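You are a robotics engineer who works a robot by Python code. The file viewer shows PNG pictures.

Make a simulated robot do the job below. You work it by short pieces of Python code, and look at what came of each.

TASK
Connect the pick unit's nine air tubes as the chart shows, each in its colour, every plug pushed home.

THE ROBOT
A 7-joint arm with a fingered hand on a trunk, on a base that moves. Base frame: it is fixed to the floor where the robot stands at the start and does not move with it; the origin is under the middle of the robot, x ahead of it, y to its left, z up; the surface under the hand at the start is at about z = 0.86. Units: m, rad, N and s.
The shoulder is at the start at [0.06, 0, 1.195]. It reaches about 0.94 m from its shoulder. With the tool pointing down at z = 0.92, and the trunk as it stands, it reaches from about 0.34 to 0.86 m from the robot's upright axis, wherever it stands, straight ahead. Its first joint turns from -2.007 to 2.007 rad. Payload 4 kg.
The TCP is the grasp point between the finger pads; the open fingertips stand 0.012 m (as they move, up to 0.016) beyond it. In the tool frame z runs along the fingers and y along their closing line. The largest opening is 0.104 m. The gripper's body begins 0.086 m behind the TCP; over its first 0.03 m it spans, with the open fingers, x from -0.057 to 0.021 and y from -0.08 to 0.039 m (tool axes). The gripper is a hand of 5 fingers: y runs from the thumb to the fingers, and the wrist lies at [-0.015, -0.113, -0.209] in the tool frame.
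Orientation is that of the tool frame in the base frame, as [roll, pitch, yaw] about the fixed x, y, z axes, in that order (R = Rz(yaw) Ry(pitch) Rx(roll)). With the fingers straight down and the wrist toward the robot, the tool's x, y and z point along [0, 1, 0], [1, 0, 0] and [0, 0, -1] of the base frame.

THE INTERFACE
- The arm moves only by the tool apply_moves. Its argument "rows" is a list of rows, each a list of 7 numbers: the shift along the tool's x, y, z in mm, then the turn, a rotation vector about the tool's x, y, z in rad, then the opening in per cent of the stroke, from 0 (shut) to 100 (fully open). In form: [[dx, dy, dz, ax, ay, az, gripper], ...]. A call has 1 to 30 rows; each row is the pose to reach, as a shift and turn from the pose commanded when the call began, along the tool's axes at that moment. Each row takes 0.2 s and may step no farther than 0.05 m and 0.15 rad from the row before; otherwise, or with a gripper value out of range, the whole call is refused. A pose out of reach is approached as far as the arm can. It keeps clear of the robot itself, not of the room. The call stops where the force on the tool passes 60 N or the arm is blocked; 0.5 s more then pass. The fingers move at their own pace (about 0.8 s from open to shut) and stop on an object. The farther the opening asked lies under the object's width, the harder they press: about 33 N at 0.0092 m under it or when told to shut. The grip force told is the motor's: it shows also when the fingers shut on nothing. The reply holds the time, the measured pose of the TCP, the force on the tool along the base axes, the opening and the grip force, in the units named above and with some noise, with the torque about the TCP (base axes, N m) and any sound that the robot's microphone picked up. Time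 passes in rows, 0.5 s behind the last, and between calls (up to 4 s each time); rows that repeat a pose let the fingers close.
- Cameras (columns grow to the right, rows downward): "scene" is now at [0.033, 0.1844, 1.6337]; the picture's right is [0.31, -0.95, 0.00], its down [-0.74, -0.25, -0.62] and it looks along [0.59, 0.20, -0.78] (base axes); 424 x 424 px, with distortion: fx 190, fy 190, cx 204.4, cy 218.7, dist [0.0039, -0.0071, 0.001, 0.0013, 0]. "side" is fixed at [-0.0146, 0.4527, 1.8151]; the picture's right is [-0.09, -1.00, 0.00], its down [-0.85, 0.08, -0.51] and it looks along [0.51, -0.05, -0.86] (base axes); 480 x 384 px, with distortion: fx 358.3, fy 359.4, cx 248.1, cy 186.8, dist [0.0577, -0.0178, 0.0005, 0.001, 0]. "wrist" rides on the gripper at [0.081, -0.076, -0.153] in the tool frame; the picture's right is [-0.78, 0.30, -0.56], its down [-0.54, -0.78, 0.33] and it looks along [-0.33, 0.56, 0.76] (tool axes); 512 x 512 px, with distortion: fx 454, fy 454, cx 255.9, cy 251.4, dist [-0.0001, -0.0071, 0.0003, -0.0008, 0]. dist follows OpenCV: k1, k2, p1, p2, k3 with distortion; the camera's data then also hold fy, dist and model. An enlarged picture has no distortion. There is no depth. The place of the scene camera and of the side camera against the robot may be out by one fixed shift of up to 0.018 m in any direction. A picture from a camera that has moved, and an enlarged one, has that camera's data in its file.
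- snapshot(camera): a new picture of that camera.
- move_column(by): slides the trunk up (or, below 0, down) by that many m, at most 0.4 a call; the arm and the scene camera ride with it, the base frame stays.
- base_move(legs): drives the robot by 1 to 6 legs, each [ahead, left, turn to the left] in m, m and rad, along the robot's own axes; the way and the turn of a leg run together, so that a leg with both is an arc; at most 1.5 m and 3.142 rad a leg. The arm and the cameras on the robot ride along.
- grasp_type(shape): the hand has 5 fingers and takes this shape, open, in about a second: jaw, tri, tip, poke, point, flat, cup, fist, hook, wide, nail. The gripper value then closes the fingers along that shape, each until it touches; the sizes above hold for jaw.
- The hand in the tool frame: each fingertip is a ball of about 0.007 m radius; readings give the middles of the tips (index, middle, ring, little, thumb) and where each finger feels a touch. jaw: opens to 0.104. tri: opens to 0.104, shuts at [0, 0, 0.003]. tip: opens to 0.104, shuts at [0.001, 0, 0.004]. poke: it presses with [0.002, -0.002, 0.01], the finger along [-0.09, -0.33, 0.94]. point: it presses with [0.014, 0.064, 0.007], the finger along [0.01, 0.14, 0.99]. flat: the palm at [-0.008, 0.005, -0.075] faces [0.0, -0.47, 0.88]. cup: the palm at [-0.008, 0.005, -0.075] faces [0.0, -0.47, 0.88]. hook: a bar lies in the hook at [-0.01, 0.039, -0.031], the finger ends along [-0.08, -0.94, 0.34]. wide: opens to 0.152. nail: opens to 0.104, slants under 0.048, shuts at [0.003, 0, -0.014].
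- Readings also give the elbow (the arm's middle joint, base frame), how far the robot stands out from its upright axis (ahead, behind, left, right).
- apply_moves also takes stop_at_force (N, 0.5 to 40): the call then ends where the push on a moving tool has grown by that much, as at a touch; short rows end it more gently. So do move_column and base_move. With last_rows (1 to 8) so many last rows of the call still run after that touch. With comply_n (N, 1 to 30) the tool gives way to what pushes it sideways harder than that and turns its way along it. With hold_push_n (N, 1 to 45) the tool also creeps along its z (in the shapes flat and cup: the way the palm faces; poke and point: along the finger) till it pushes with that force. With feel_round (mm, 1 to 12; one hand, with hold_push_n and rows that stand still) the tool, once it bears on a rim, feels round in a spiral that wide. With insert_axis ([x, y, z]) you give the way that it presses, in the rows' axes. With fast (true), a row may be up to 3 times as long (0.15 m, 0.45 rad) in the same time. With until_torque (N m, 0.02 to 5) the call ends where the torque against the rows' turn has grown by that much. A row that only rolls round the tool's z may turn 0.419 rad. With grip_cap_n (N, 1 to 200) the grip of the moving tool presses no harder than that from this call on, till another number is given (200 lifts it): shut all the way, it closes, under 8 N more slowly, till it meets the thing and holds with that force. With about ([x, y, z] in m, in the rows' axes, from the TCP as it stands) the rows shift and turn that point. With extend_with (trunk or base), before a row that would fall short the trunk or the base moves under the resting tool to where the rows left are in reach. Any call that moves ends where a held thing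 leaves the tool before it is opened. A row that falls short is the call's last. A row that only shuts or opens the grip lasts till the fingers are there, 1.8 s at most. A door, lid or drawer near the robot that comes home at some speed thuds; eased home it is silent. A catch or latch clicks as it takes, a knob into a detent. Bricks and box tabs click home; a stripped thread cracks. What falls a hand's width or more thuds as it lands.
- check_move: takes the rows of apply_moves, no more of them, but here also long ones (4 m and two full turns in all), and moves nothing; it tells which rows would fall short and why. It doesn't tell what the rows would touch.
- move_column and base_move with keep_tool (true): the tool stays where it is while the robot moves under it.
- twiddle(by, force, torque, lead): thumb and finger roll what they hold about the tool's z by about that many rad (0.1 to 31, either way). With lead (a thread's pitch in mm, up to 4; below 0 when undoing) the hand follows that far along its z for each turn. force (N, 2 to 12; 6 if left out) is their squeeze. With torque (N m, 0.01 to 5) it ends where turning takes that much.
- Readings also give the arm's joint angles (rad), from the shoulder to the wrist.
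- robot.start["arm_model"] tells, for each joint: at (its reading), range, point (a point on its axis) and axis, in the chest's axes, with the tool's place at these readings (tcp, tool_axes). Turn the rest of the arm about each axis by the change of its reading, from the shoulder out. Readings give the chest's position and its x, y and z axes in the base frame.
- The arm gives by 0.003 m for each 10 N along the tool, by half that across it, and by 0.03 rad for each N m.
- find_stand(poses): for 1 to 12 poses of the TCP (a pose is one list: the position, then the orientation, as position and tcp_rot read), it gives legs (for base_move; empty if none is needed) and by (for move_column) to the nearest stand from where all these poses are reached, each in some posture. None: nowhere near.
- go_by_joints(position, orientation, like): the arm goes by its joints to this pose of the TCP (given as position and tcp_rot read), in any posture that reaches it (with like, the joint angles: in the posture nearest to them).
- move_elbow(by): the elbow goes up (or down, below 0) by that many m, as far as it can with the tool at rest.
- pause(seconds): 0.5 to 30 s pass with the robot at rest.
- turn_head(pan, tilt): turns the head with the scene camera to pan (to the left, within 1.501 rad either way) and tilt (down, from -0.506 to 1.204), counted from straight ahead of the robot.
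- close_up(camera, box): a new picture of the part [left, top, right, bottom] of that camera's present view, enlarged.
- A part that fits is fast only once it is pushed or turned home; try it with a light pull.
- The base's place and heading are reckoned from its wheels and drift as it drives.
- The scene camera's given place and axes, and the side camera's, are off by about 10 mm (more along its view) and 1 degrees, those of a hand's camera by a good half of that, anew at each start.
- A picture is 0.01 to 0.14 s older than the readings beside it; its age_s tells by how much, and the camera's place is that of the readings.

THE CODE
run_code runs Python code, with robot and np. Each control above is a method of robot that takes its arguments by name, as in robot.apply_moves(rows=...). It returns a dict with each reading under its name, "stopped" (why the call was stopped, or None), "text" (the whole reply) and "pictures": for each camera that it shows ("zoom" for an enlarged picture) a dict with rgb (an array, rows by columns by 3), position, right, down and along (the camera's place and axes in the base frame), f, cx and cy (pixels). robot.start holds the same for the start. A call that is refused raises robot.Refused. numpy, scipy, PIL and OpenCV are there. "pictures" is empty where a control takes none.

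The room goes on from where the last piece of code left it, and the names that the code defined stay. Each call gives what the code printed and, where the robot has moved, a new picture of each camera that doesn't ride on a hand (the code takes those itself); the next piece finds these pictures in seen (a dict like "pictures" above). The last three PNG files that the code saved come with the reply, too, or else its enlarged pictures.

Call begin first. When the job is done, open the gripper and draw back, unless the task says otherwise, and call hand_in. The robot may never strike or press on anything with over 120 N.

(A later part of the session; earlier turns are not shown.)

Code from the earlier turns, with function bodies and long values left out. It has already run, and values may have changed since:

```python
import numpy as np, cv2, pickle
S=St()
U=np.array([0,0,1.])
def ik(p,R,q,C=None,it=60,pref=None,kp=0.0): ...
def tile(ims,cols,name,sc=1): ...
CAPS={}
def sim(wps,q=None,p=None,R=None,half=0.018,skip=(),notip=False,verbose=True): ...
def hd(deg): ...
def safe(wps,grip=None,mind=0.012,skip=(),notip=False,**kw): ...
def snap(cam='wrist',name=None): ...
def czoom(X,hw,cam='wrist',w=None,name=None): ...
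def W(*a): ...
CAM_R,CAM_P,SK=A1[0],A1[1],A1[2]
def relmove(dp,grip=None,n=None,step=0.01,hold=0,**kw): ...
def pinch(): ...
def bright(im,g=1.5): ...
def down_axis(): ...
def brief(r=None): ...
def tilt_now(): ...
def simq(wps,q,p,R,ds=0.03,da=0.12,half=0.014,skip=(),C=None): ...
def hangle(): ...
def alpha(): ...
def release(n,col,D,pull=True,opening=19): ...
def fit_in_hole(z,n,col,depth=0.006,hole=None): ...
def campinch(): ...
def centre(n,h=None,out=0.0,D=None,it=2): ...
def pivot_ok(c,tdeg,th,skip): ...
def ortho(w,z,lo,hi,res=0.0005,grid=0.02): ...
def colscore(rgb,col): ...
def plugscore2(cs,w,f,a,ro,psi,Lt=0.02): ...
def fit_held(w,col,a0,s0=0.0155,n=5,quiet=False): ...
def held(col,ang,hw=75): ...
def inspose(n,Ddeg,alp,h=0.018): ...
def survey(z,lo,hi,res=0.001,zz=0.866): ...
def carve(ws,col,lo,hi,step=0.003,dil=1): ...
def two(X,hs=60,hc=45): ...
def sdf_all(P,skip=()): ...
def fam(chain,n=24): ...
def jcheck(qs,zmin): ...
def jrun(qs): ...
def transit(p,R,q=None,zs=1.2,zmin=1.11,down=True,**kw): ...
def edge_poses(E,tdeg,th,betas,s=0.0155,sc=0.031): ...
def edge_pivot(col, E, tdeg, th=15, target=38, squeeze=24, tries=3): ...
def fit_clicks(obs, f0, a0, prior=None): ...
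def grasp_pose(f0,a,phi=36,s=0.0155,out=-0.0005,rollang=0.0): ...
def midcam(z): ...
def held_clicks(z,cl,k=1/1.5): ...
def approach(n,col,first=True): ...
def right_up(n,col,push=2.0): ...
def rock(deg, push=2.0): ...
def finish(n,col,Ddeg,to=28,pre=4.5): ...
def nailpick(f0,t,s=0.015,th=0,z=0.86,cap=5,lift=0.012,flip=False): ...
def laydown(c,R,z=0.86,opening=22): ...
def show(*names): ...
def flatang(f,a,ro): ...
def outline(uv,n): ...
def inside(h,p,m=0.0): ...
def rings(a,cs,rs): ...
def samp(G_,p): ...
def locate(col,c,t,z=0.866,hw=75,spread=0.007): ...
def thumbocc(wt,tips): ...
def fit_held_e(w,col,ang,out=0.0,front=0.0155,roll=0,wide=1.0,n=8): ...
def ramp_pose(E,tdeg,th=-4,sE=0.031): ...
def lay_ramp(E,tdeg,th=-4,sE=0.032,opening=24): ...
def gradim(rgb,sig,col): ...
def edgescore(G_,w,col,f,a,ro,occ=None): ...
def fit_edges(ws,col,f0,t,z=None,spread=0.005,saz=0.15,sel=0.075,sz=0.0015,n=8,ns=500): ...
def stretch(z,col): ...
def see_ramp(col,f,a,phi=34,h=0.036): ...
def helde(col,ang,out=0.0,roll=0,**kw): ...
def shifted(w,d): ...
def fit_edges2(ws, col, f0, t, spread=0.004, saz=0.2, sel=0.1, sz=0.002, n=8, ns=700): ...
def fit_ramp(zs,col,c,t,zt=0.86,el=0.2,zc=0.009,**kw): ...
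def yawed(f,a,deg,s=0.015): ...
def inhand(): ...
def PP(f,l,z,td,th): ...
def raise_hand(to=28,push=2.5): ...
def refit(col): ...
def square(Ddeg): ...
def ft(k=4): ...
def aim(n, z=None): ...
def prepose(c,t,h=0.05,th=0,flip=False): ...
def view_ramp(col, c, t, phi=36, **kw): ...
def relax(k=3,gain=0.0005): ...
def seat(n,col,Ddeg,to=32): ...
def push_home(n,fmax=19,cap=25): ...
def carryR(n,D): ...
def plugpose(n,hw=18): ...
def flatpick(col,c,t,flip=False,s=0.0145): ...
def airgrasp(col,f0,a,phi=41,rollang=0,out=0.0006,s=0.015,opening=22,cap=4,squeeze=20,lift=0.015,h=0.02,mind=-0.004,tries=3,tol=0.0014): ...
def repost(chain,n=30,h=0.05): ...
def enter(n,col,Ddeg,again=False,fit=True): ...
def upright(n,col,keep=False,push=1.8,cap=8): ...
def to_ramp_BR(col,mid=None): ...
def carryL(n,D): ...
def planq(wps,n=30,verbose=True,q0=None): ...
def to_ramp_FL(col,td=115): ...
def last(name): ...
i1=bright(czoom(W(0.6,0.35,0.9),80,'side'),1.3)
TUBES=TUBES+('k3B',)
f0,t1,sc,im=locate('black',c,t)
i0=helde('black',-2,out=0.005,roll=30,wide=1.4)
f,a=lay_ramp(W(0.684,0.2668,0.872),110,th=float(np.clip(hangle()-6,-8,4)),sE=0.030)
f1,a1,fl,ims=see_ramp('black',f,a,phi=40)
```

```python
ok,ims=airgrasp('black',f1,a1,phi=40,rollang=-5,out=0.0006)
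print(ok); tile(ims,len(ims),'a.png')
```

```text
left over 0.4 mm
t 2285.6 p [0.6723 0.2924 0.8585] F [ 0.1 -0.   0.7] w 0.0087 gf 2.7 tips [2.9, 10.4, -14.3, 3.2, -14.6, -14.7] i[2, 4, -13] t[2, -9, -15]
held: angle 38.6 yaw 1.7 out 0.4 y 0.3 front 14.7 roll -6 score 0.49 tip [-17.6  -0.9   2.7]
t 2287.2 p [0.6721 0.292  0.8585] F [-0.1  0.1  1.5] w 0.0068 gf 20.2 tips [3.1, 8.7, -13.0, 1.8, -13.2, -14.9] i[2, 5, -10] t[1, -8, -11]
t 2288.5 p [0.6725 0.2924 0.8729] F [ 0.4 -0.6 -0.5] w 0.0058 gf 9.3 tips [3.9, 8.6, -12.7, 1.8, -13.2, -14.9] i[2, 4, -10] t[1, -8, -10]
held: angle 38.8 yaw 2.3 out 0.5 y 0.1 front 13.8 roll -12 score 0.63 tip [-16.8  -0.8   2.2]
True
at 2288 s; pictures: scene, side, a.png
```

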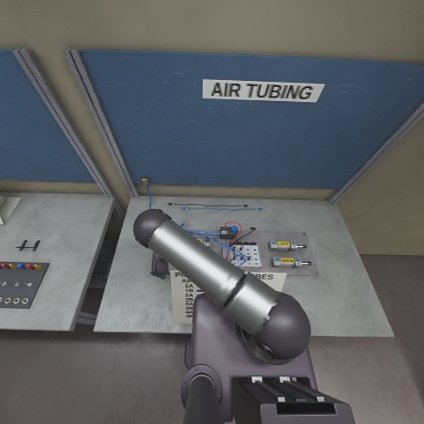

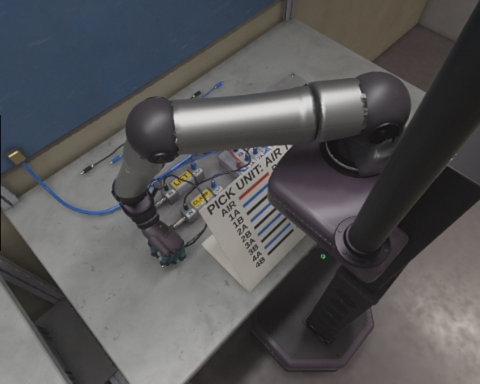

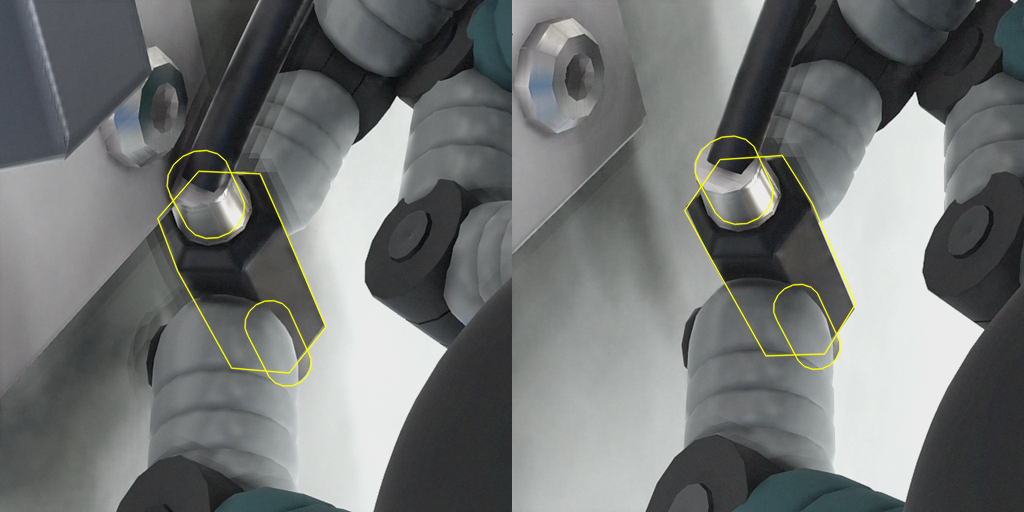

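```python
n='3B'; D=-52
p1,R1=inspose(n,D,47,0.018)
w1=[PP(0.70,0.29,1.0,100,15),PP(0.76,0.22,1.24,70,5),PP(0.79,0.05,1.25,25,-5),PP(0.79,-0.09,1.18,-20,-20),(W(p1[0]+0.005,p1[1]-0.02,1.07),R1)]
w2=[(p1+0.02*hd(-75)+0.02*U,R1),(p1,R1)]
sim(w1+w2,skip=TUBES)
safe(w1,mind=0.002,ds=0.015,stop_at_force=2.5,skip=TUBES); brief()
i0=refit('black')
tile([i0,bright(czoom(W(0.8,0.0,0.98),70,'side'),1.3),bright(czoom(W(0.8,0.0,0.95),45,'scene'),1.3)],3,'a.png'); print(S.q)
```

```text
sim err 0.0000 margin 0.24 q [ 0.16  1.6  -0.64  1.41 -1.56 -1.63  1.19] [(0.0153, 'plug2B', 'tip'), (0.0188, 'plug3A', 'thumb'), (0.0225, 'plugLIFT_IN', 'cam'), (0.0236, 'manif', 'knuckle')]
t 2323.5 p [ 0.7845 -0.1668  1.0714] F [-0.3 -0.2  0.5] w 0.0058 gf 9.0 tips [3.9, 8.6, -12.7, 2.5, -13.8, -14.6] i[2, 4, -12] t[1, -7, -12]
held: angle 39.9 yaw 0.6 out 0.8 y -0.1 front 13.9 roll -9 score 0.65 tip [-16.4  -1.8   2.9]
[ 0.127  1.307 -0.731  1.587 -1.71  -1.735  1.241]
at 2323 s; pictures: scene, side, a.png
```

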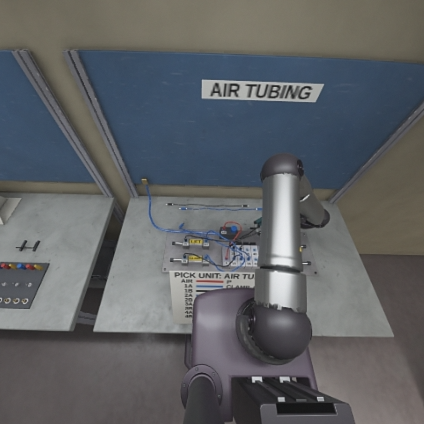

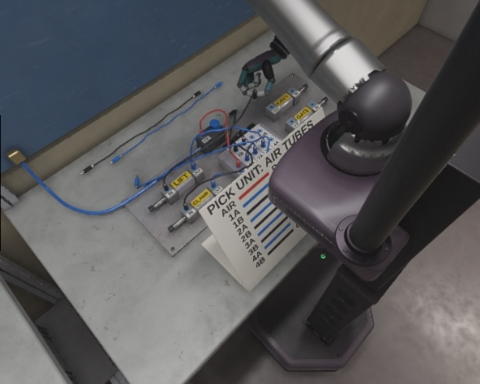

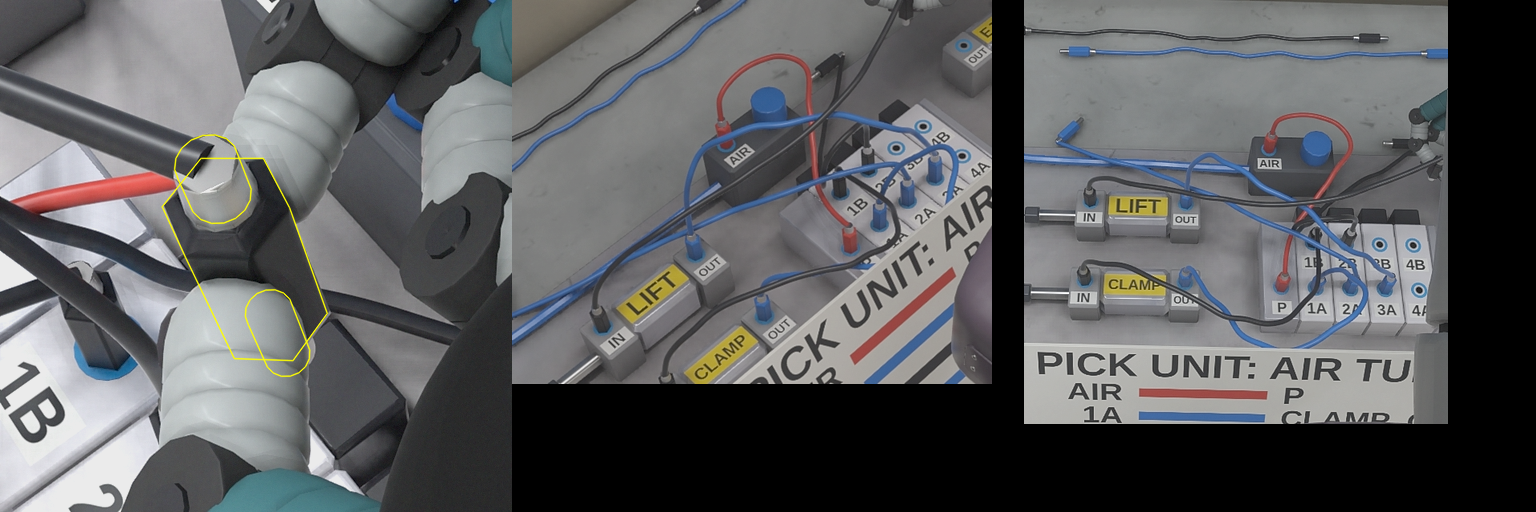

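```python
tile([bright(czoom(W(0.78,-0.06,0.99),32,'side'),1.4),bright(czoom(W(0.78,-0.06,0.99),20,'scene'),1.4),bright(snap('wrist')['rgb'],1.2)],3,'a.png')
```

```text
at 2323 s; pictures: a.png
```

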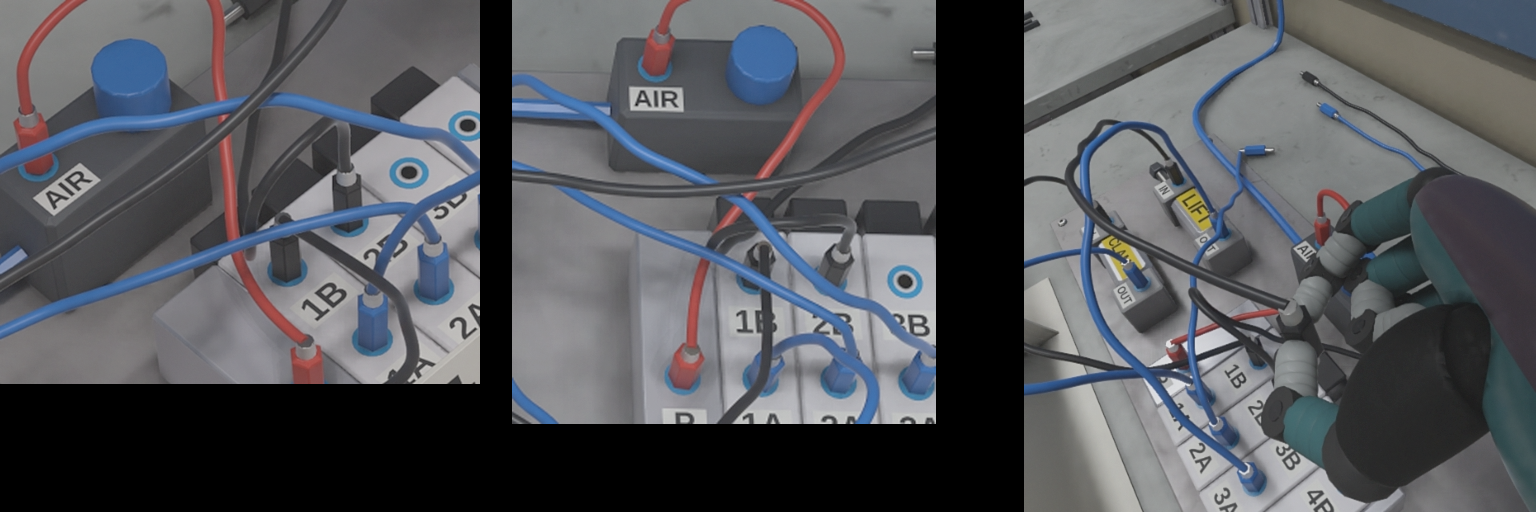

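```python
p1,R1=inspose(n,D,47,0.018)
safe([(p1+0.02*hd(-75)+0.02*U,R1),(p1,R1)],mind=0.002,ds=0.012,stop_at_force=2.5,skip=TUBES); brief()
i0=refit('black'); print(tilt_now())
tile([i0,bright(czoom(SK[n]+0.02*U,32,'side'),1.4),bright(czoom(W(0.8,0.0,0.95),45,'scene'),1.3)],3,'a.png')
```

```text
t 2329.3 p [ 0.775  -0.1471  0.9478] F [-0.3 -0.7  0.3] w 0.0051 gf 9.3 tips [2.2, 8.9, -13.4, 1.2, -12.8, -15.6] i[1, 4, -10] t[1, -8, -12]
held: angle 38.2 yaw 2.2 out 1.1 y 0.9 front 16.3 roll -8 score 0.57 tip [-18.5  -0.    4.1]
[ 4.9167 -2.5002]
at 2329 s; pictures: scene, side, a.png
```

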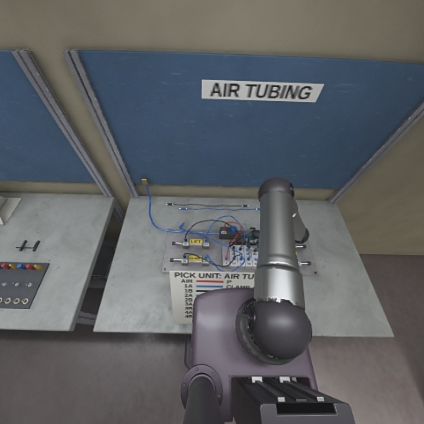

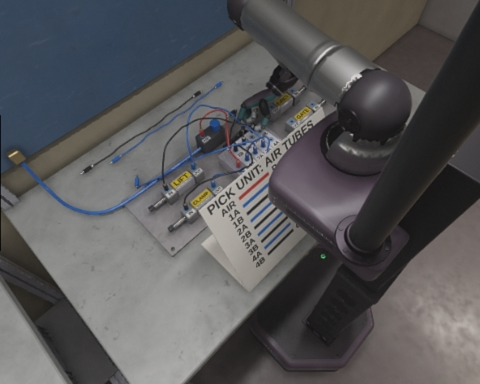

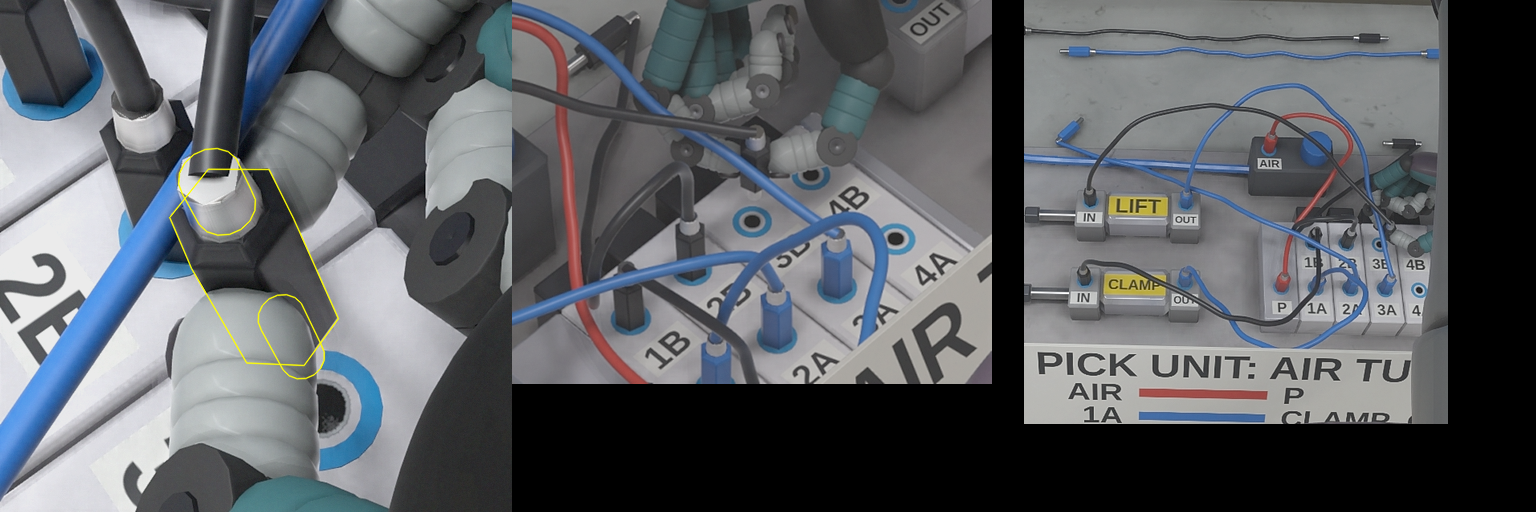

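```python
i0=helde('black',39,out=0.0008,front=0.0145)
ok,ims=enter(n,'black',D,fit=False); brief()
tile([i0]+ims,3,'a.png')
```

```text
held: angle 38.4 yaw 2.5 out 0.6 y 0.4 front 15.2 roll -8 score 0.59 tip [-17.9  -0.4   3.1]
  hole off [0.6 1.1] score 0.58 tip->hole [  0.6  -0.3 -17.1] tilt [ 3.  -3.5]
  hole off [ 0.1 -0.9] score 0.50 tip->hole [ 0.5  0.  -7.6] tilt [ 2.8 -3.6]
  hole off [0.3 0.5] score 0.38 tip->hole [-0.3  0.6 -4.6] tilt [ 2.9 -3.7]
STOPPED stopped in row 7: touch
t 2334.2 p [ 0.7772 -0.1471  0.9279] F [ 0.2 -0.3 -0.8] w 0.0051 gf 12.3 tips [2.2, 8.9, -13.4, 1.2, -12.8, -15.6] i[1, 4, -10] t[1, -8, -12]
  hole off [-0.4  0.5] score 0.35 tip->hole [-0.1 -0.2  1.7] tilt [ 2.9 -3.7]
  hole off [-0.2  0.6] score 0.35 tip->hole [ 0.1 -0.   1.7] tilt [ 2.9 -3.7]
entered
t 2334.2 p [ 0.7772 -0.1471  0.9279] F [ 0.2 -0.3 -0.8] w 0.0051 gf 12.3 tips [2.2, 8.9, -13.4, 1.2, -12.8, -15.6] i[1, 4, -10] t[1, -8, -12]
at 2334 s; pictures: scene, side, a.png
```

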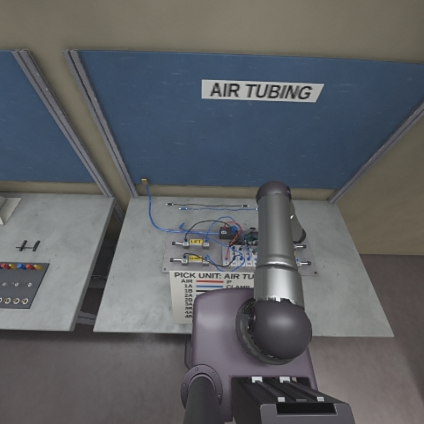

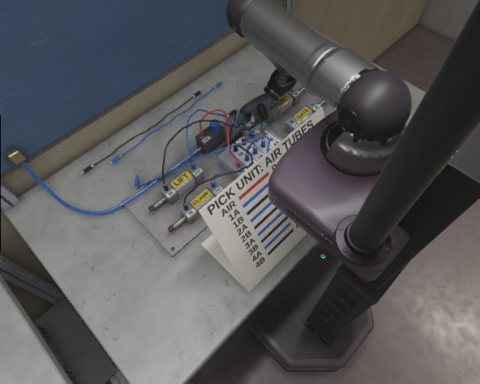

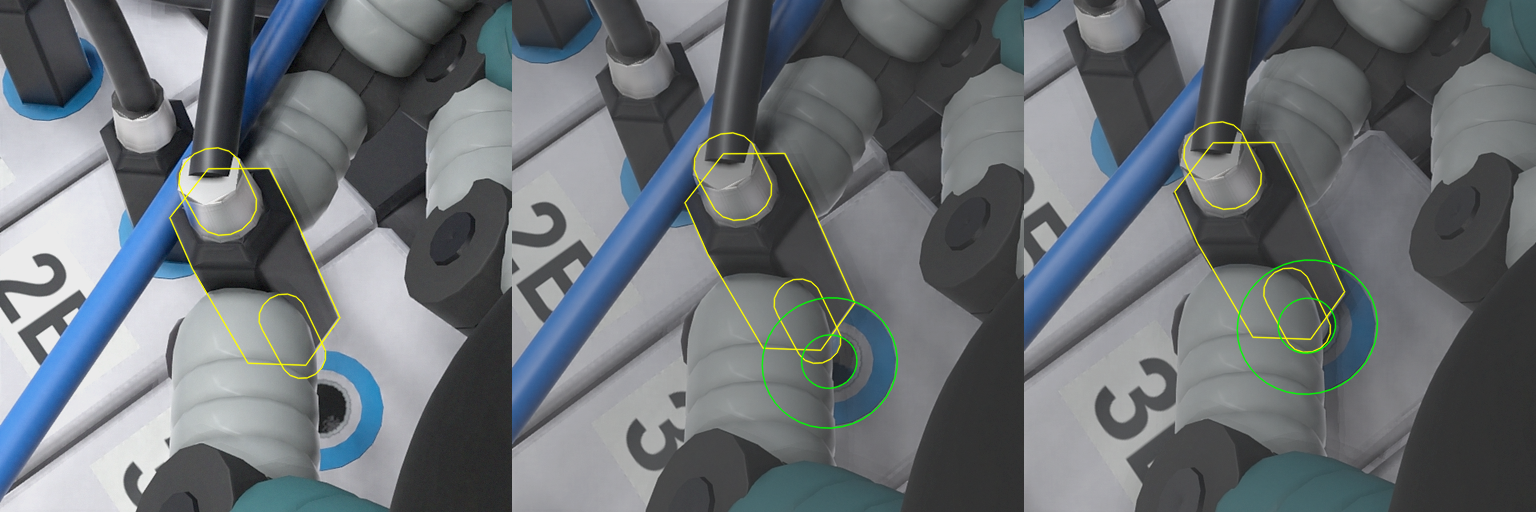

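```python
ok,ims=upright(n,'black'); print(ok); d=pinch()-SK[n]; print('pinch rel', np.round(d*1000,1),'alongD',round(d@hd(D)*1000,1))
tile(ims+plugpose(n),3,'a.png')
```

```text
STOPPED stopped in row 6: touch
t 2338.3 p [ 0.7771 -0.1488  0.9264] F [ 0.9  1.2 -0.5] w 0.0054 gf 7.8 tips [4.0, 9.0, -13.2, 3.3, -13.2, -14.9] i[1, 4, -9] t[2, -8, -13]
  hole off [0.4 1.8] score 0.28 tip->hole [0.6 1.6 2.5] tilt [-0.3 -4.4]
False
pinch rel [-1.1 -0.1 24.8] alongD -0.6
at 2338 s; pictures: scene, side, a.png
```

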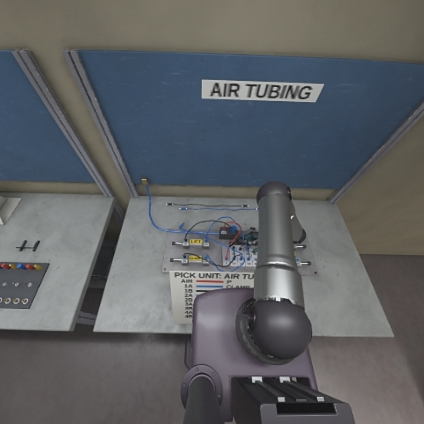

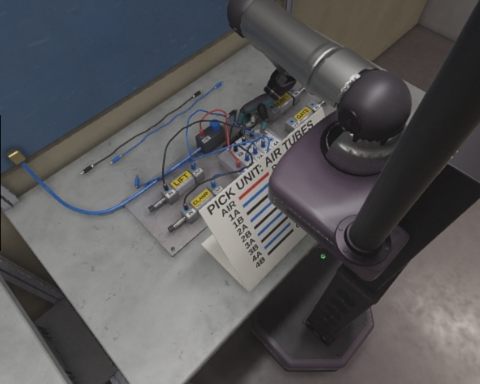

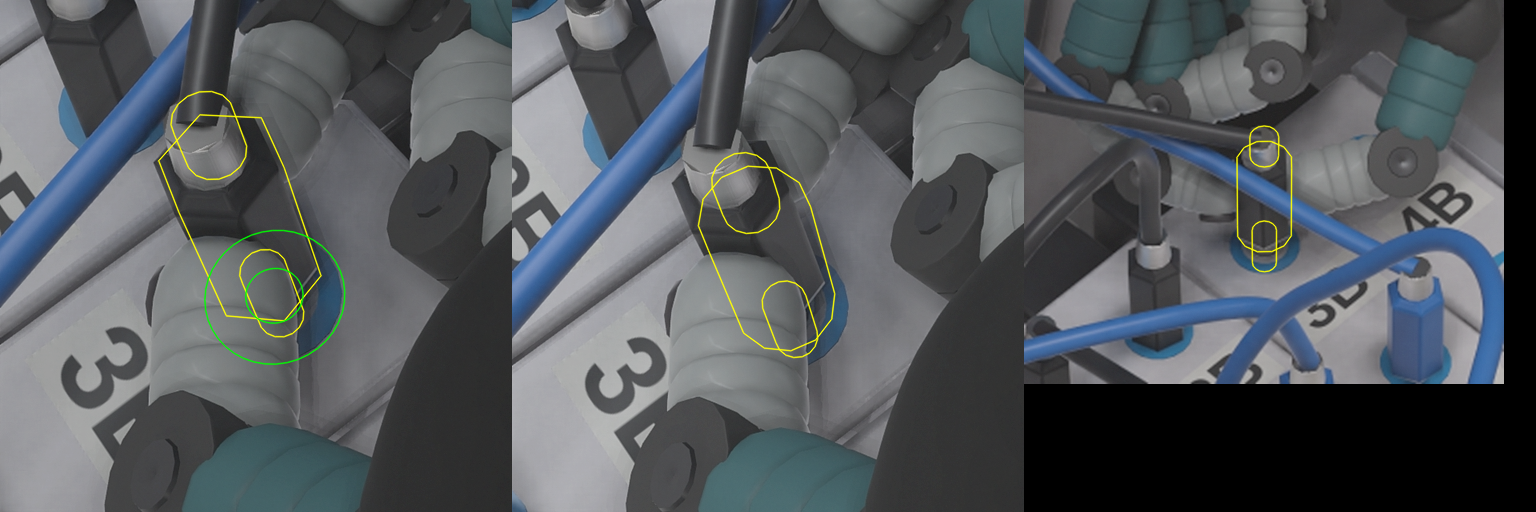

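```python
S.hoff=np.zeros(3)
relmove(0.0022*hd(D),step=0.001,hold=1,hold_push_n=2.0,insert_axis=down_axis()); brief()
relmove(-0.004*U,step=0.0007,stop_at_force=2.5); brief(); aim(n)
d=pinch()-SK[n]; print('pinch rel', np.round(d*1000,1),'alongD',round(d@hd(D)*1000,1))
tile(plugpose(n),2,'a.png')
```

```text
t 2339.7 p [ 0.7775 -0.1496  0.9256] F [1.2 0.4 1.7] w 0.0052 gf 4.0 tips [5.2, 8.4, -12.2, 3.3, -13.2, -14.9] i[2, 4, -10] t[3, -8, -14]
STOPPED stopped in row 5: touch
t 2341.2 p [ 0.7795 -0.15    0.9265] F [-0.3  0.6 -0.6] w 0.0049 gf 7.9 tips [2.6, 9.4, -11.8, 1.4, -12.5, -15.2] i[1, 4, -10] t[3, -8, -13]
pinch rel [ 2.  -1.5 23.3] alongD 2.4
at 2341 s; pictures: scene, side, a.png
```

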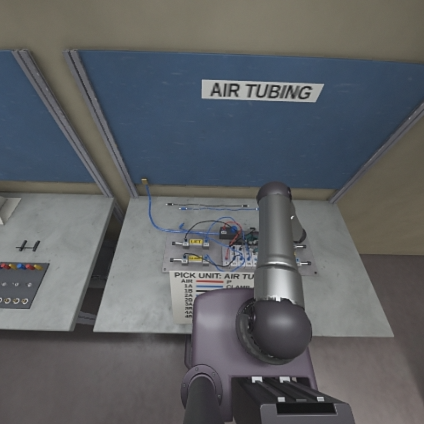

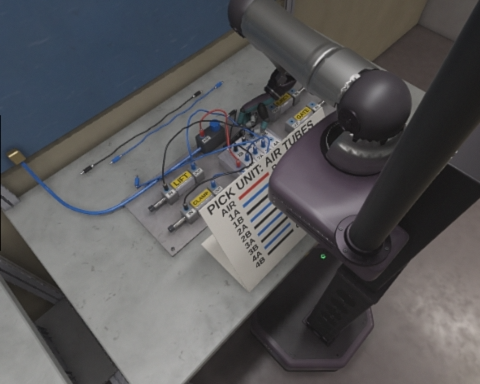

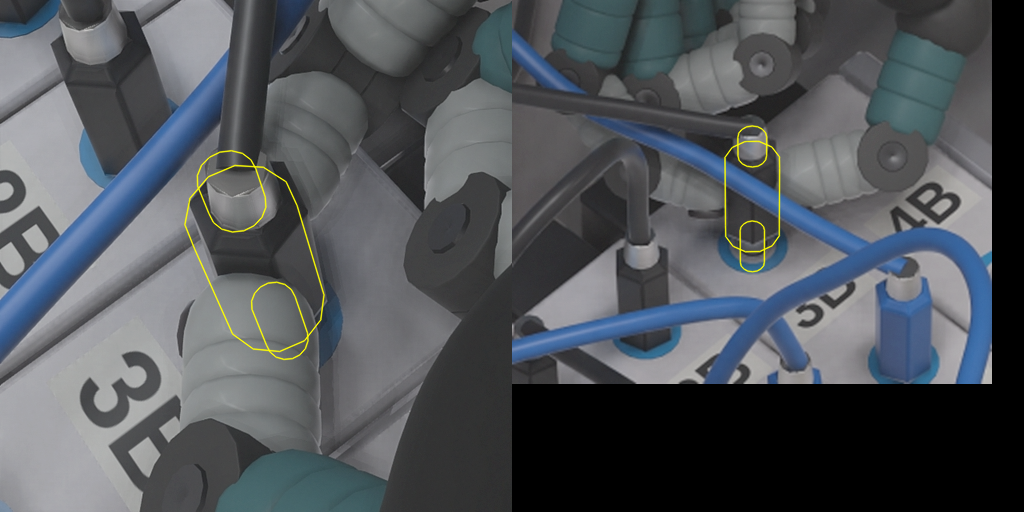

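```python
raise_hand(34,push=2.0); brief(); relax(2); brief()
d=pinch()-SK[n]; print('pinch rel', np.round(d*1000,1),'alongD',round(d@hd(D)*1000,1))
tile(plugpose(n),2,'a.png')
```

```text
t 2343.1 p [ 0.7805 -0.152   0.9234] F [1.4 2.4 2.9] w 0.0054 gf 8.0 tips [2.8, 10.2, -12.6, 1.4, -12.5, -15.2] i[0, 5, -9] t[3, -8, -15]
t 2345.7 p [ 0.781  -0.1513  0.9218] F [0.4 0.5 1.7] w 0.006 gf 8.1 tips [3.1, 10.1, -13.0, 3.6, -13.7, -15.2] i[1, 5, -9] t[2, -6, -12]
pinch rel [ 1.4 -0.2 21.5] alongD 1.0
at 2346 s; pictures: scene, side, a.png
```

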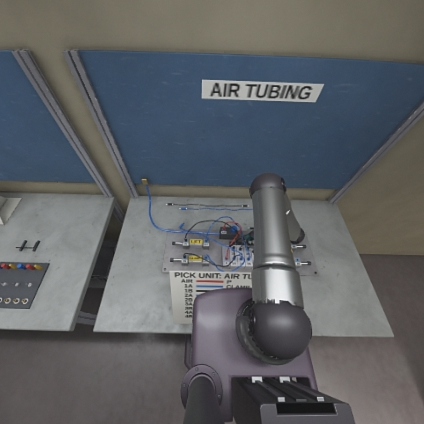

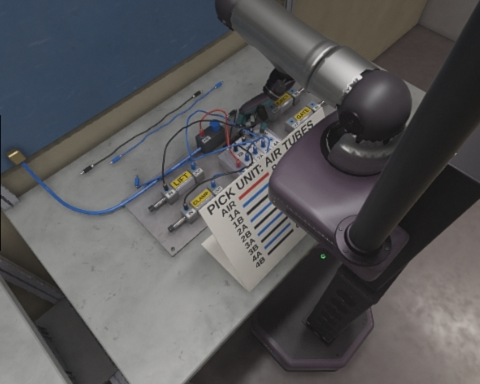

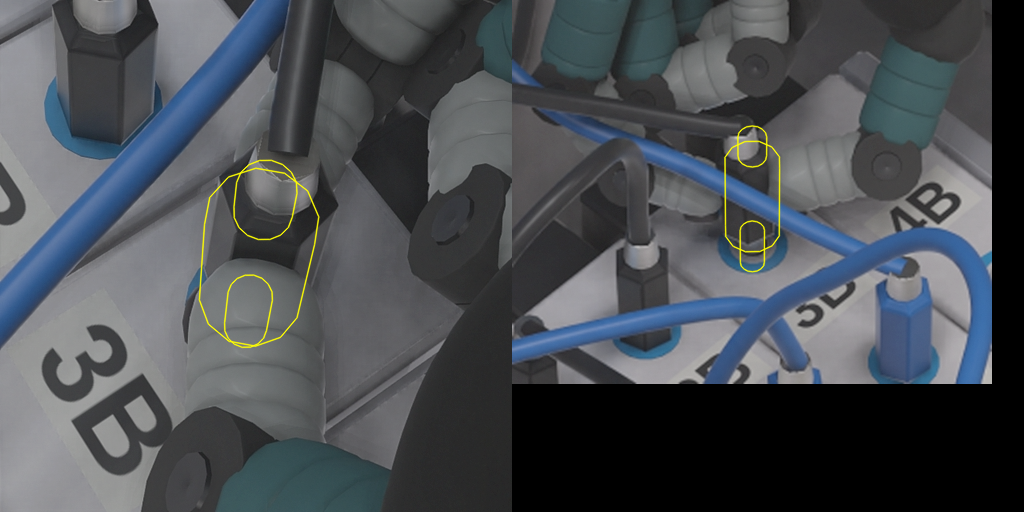

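```python
relmove(-0.0012*hd(38)-0.0007*hd(D),n=1,hold=1); brief()
ok=push_home(n,fmax=17); brief()
tile(plugpose(n),2,'a.png')
```

```text
t 2346.8 p [ 0.7804 -0.1492  0.9244] F [ 0.4 -0.1  0.8] w 0.0052 gf 4.1 tips [2.7, 10.0, -12.0, 2.3, -13.1, -15.0] i[2, 4, -12] t[3, -8, -14]
push [(21.5, 3.0), (21.6, 6.9), (19.6, 9.3), (17.8, 11.1), (18.4, 11.5), (18.0, 14.0), (18.0, 16.0), (15.1, 12.2), (14.9, 17.7)] NO SNAP
t 2356.0 p [ 0.7816 -0.1509  0.9142] F [-0.8 -1.3 17.7] w 0.0053 gf 25.1 tips [4.3, 8.3, -12.8, 6.0, -13.3, -15.3] i[2, 4, -7] t[2, -8, -9]
at 2356 s; pictures: scene, side, a.png
```

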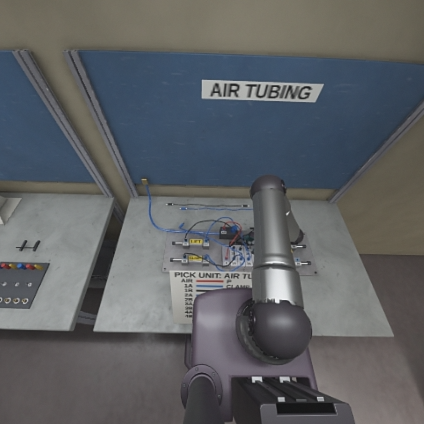

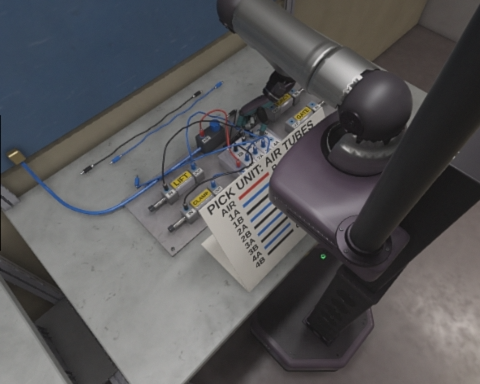

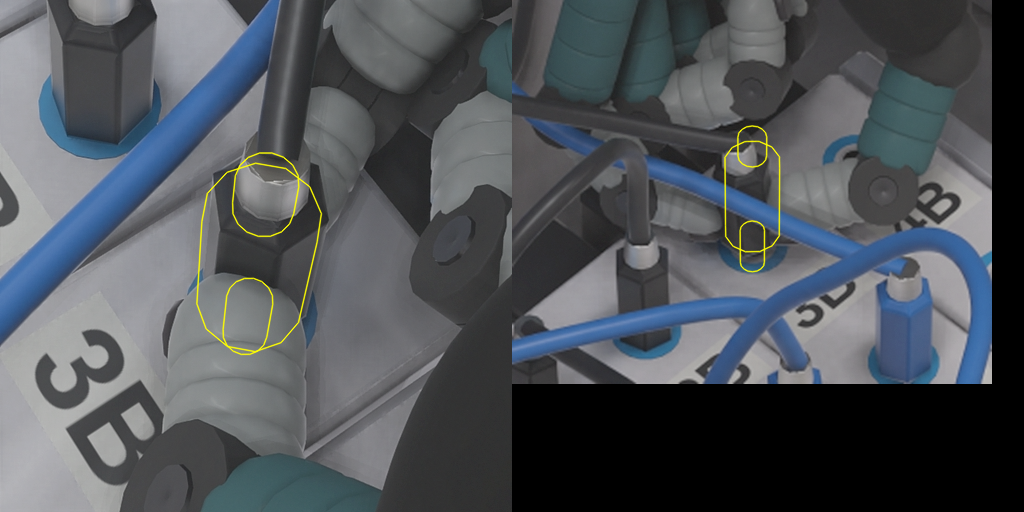

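```python
r=relmove(-0.0016*hd(38)-0.001*U,n=2,hold=3); brief()
got='snap' in r['text']
for k in range(4):
    if got or S.f[2]>21: break
    r=relmove(-0.0014*U,n=2,hold=2); brief(); got='snap' in r['text']
print(got,(pinch()-SK[n])*1000)
tile(plugpose(n),2,'a.png')
```

```text
>> heard: snap
t 2357.1 p [ 0.7813 -0.1514  0.9108] F [ 2.7  0.7 10.7] w 0.0052 gf 24.9 tips [3.5, 8.4, -12.6, 5.0, -13.0, -15.9] i[1, 4, -8] t[3, -8, -12]
True [ 0.8341 -0.1    11.1842]
at 2357 s; pictures: scene, side, a.png
```

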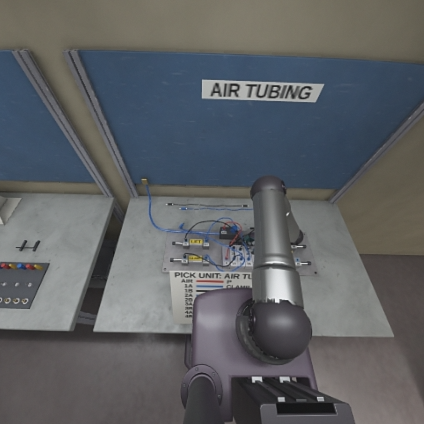

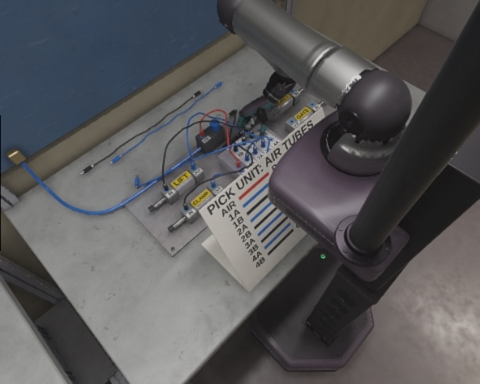

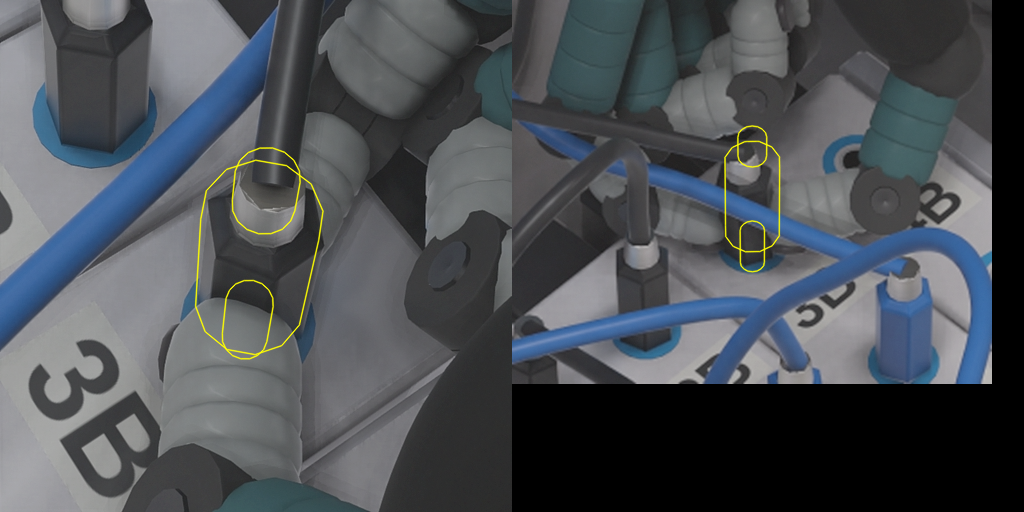

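```python
relmove(-0.001*U,n=1,hold=2); brief()
release(n,'black',hd(-58))
safe([(S.p+0.03*U+0.06*hd(-85),S.R)],mind=-0.004,skip=TUBES); brief()
tile([bright(czoom(SK['3B']+0.02*U,25,'side'),1.4),bright(czoom(W(0.85,-0.05,0.9),100,'side'),1.3),bright(czoom(W(0.9,-0.1,0.9),60,'scene'),1.3)],3,'a.png'); print(S.q)
```

```text
t 2357.8 p [ 0.7813 -0.1514  0.9108] F [ 3.5  1.2 10.2] w 0.0052 gf 25.0 tips [3.5, 8.4, -12.6, 5.0, -13.0, -15.9] i[1, 4, -8] t[3, -8, -11]
pull -2.3 N, rose -0.4 mm
t 2371.6 p [ 0.8035 -0.242   1.0117] F [ 0.8 -0.2 -0.9] w 0.0203 gf 0.2 tips [2.7, 16.5, -14.0, 2.1, -18.1, -15.1] 
[ 0.225  1.408 -0.752  1.424 -1.669 -1.583  1.152]
at 2372 s; pictures: scene, side, a.png
```

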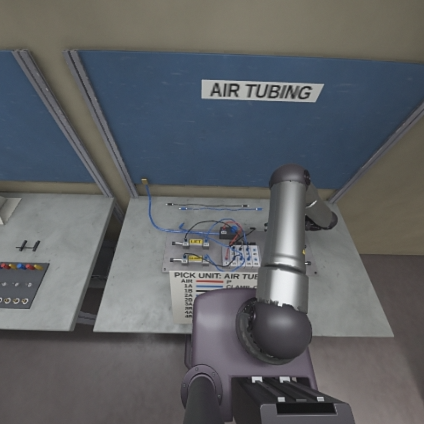

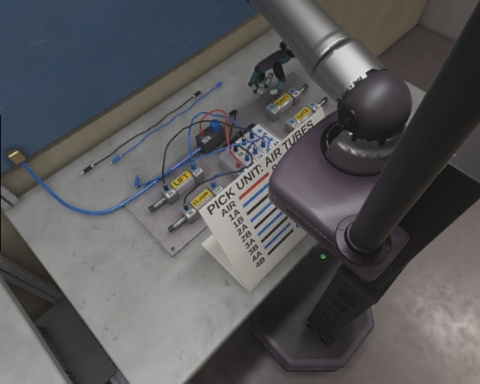

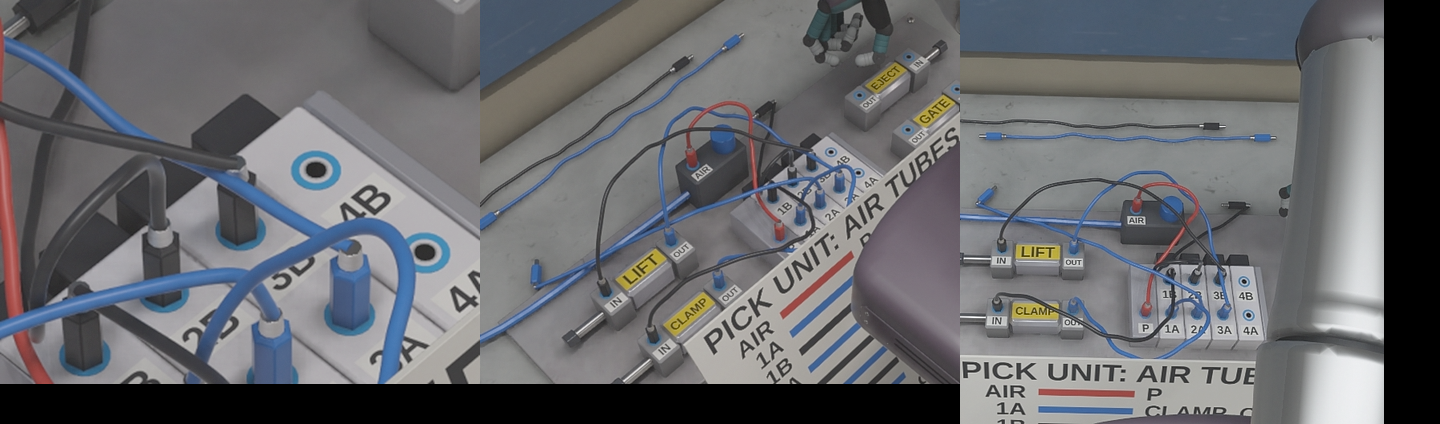

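```python
CAPS['blue2']=[(W(0.826,0.052,0.95),W(0.87,0.02,1.05),0.003),(W(0.87,0.02,1.05),W(0.87,-0.08,1.07),0.003),(W(0.87,-0.08,1.07),W(0.732,-0.155,0.955),0.003)]
CAPS['k3B']=[(W(0.827,0.156,0.95),W(0.84,0.10,1.04),0.003),(W(0.84,0.10,1.04),W(0.84,-0.03,1.06),0.003),(W(0.84,-0.03,1.06),W(0.782,-0.156,0.955),0.003)]
CAPS['b2A']=[(W(0.732,-0.12,0.95),W(0.74,-0.10,0.98),0.003),(W(0.74,-0.10,0.98),W(0.91,0.2,0.88),0.003)]
c=W(1.07,-0.272,0.866); t=hd(-90); p,R=prepose(c,t)
chain=[(p,R),(p-0.04*U,R),PP(1.03,-0.36,0.90,-90,0),PP(0.899,-0.545,0.905,-92,-5),PP(0.899,-0.53,0.875,-92,-5),PP(0.899,-0.53,0.875,-92,28)]
q=planq(chain,n=30)
qn,e=ik(p,R,S.q,it=100); print(np.round(qn,2),e, simq(chain[1:],qn,p,R))
sim([(W(0.88,-0.28,1.02),S.R),PP(1.0,-0.28,0.98,-85,0),(p,R)])
```

```text
plan q [ 0.03  1.73 -0.85  0.88 -1.1  -0.64  1.67] -> [ 0.31  1.82 -0.91  1.07 -0.52 -0.61  0.69] margin 0.57 clear 0.078 s6 0.59
[ 0.07  1.69 -0.73  0.88 -1.19 -0.59  1.62] 7.609749853480378e-05 (np.float64(6.441558463592875e-05), 0.5688899662072509, np.float64(0.0800745312105437), np.float64(0.5462930054523653), array([ 0.3597,  1.7608, -0.7911,  1.0681, -0.5483, -0.5756,  0.571 ]))
sim err 0.0000 margin 0.38 q [ 0.09  1.68 -0.7   0.88 -1.21 -0.57  1.61] [(0.0251, 'carriage', 'upper'), (0.036, 'table', 'tip'), (0.0423, 'wall', 'idx'), (0.0982, 'plate', 'thumb')]
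at 2372 s; pictures: none, as the robot has not moved
```

```python
safe([(W(0.88,-0.28,1.02),S.R),PP(1.0,-0.28,0.98,-85,0),(p,R)],grip=26,mind=0.002)
f0,t1,sc,im=locate('blue',c,t); tile([im,bright(snap('wrist')['rgb'],1.2)],2,'a.png'); print(S.q)
```

```text
lying [ 1.0681 -0.2853  0.866 ] az -88.7 score 0.72
[ 0.093  1.691 -0.7    0.869 -1.21  -0.576  1.62 ]
at 2375 s; pictures: scene, side, a.png
```

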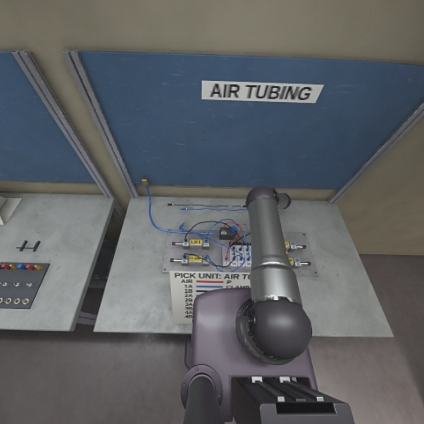

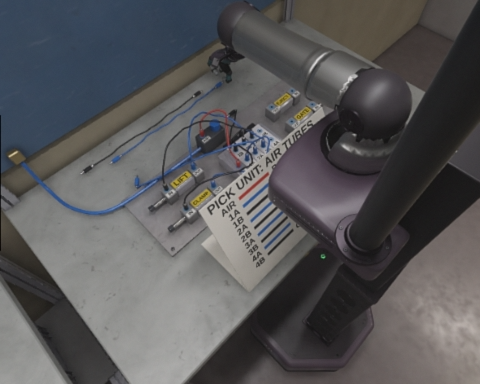

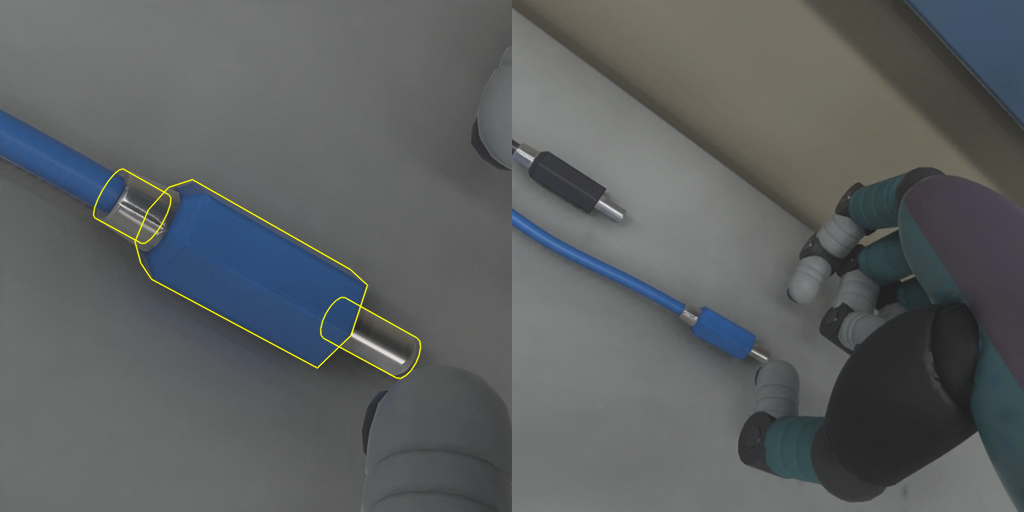

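```python
nailpick(f0,t1,s=0.0145,cap=6)
i0=helde('blue',-2,out=0.005,roll=30,wide=1.4)
safe([PP(1.06,-0.30,0.895,-90,0),PP(1.00,-0.44,0.91,-92,0),PP(0.90,-0.58,0.915,-92,-3),PP(0.899,-0.545,0.905,-92,-5)],mind=0.003,ds=0.015,stop_at_force=2.5); brief()
i1=helde('blue',-3,out=0.005,roll=30,wide=1.4)
tile([i0,i1,bright(snap('wrist')['rgb'],1.2)],3,'a.png')
```

```text
STOPPED stopped in row 9: touch
t 2383.9 p [ 1.0687 -0.2735  0.8531] F [-0.9 -0.1  3.5] w 0.0081 gf 6.6 tips [4.4, 8.7, -13.9, 2.4, -15.9, -14.9] i[4, 4, -12] t[2, -12, -13]
t 2385.0 p [ 1.0678 -0.2734  0.8634] F [ 0.4 -0.8 -0.2] w 0.0069 gf 5.9 tips [4.2, 6.4, -13.4, 2.9, -15.8, -15.0] i[1, 3, -11] t[2, -10, -11]
held: angle -3.0 yaw 1.8 out 6.7 y -0.6 front 16.9 roll 28 score 0.73 tip [-26.2  -1.7  -9.1]
Traceback (most recent call last):
  File "code291", line 3, in <module>
    safe([PP(1.06,-0.30,0.895,-90,0),PP(1.00,-0.44,0.91,-92,0),PP(0.90,-0.58,0.915,-92,-3),PP(0.899,-0.545,0.905,-92,-5)],mind=0.003,ds=0.015,stop_at_force=2.5); brief()
    ~~~~^^^^^^^^^^^^^^^^^^^^^^^^^^^^^^^^^^^^^^^^^^^^^^^^^^^^^^^^^^^^^^^^^^^^^^^^^^^^^^^^^^^^^^^^^^^^^^^^^^^^^^^^^^^^^^^^^^^^^^^^^^^^^^^^^^^^^^^^^^^^^^^^^^^^^^^^
RuntimeError: unsafe: err 0.0000 [(-0.0027, 'carriage', 'upper'), (0.0181, 'table', 'tip'), (0.0376, 'plate', 'tip'), (0.0488, 'wall', 'idx')] q [ 0.7005  1.7868 -0.8197  0.6167 -1.3043 -0.9611  1.5008]
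at 2385 s; pictures: scene, side, 2966_zoom.png
```

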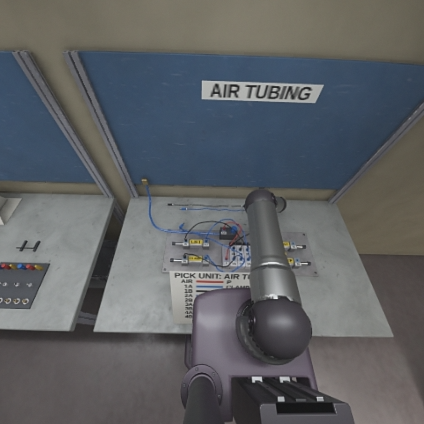

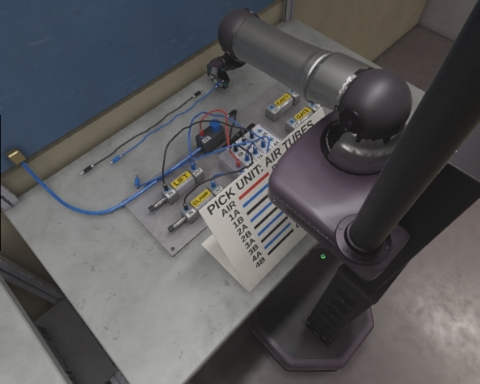

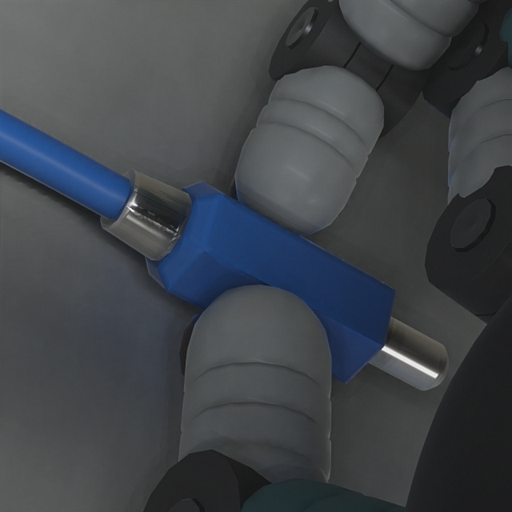

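```python
wps=[PP(1.055,-0.29,0.90,-90,0),PP(0.97,-0.42,0.925,-92,0),PP(0.899,-0.545,0.915,-92,-3),PP(0.899,-0.545,0.905,-92,-5)]
sim(wps)
safe(wps,mind=0.002,ds=0.015,stop_at_force=2.5); brief()
i1=helde('blue',-3,out=0.005,roll=30,wide=1.4)
tile([i1,bright(snap('wrist')['rgb'],1.2),bright(czoom(W(0.95,-0.35,0.9),80,'side'),1.3)],3,'a.png')
```

```text
sim err 0.0000 margin 0.58 q [ 0.7   1.79 -0.84  0.62 -1.28 -0.97  1.5 ] [(0.0097, 'carriage', 'upper'), (0.0206, 'table', 'tip'), (0.0416, 'plate', 'tip'), (0.0501, 'rodE', 'thumb')]
t 2399.9 p [ 0.8993 -0.5471  0.8938] F [0.5 0.3 0.2] w 0.007 gf 5.8 tips [4.2, 6.4, -13.4, 1.7, -15.1, -15.5] i[2, 2, -9] t[2, -10, -11]
held: angle -15.9 yaw -2.3 out 12.7 y 1.0 front 17.2 roll 19 score 0.73 tip [-28.5  -2.2 -10.1]
at 2400 s; pictures: scene, side, a.png
```

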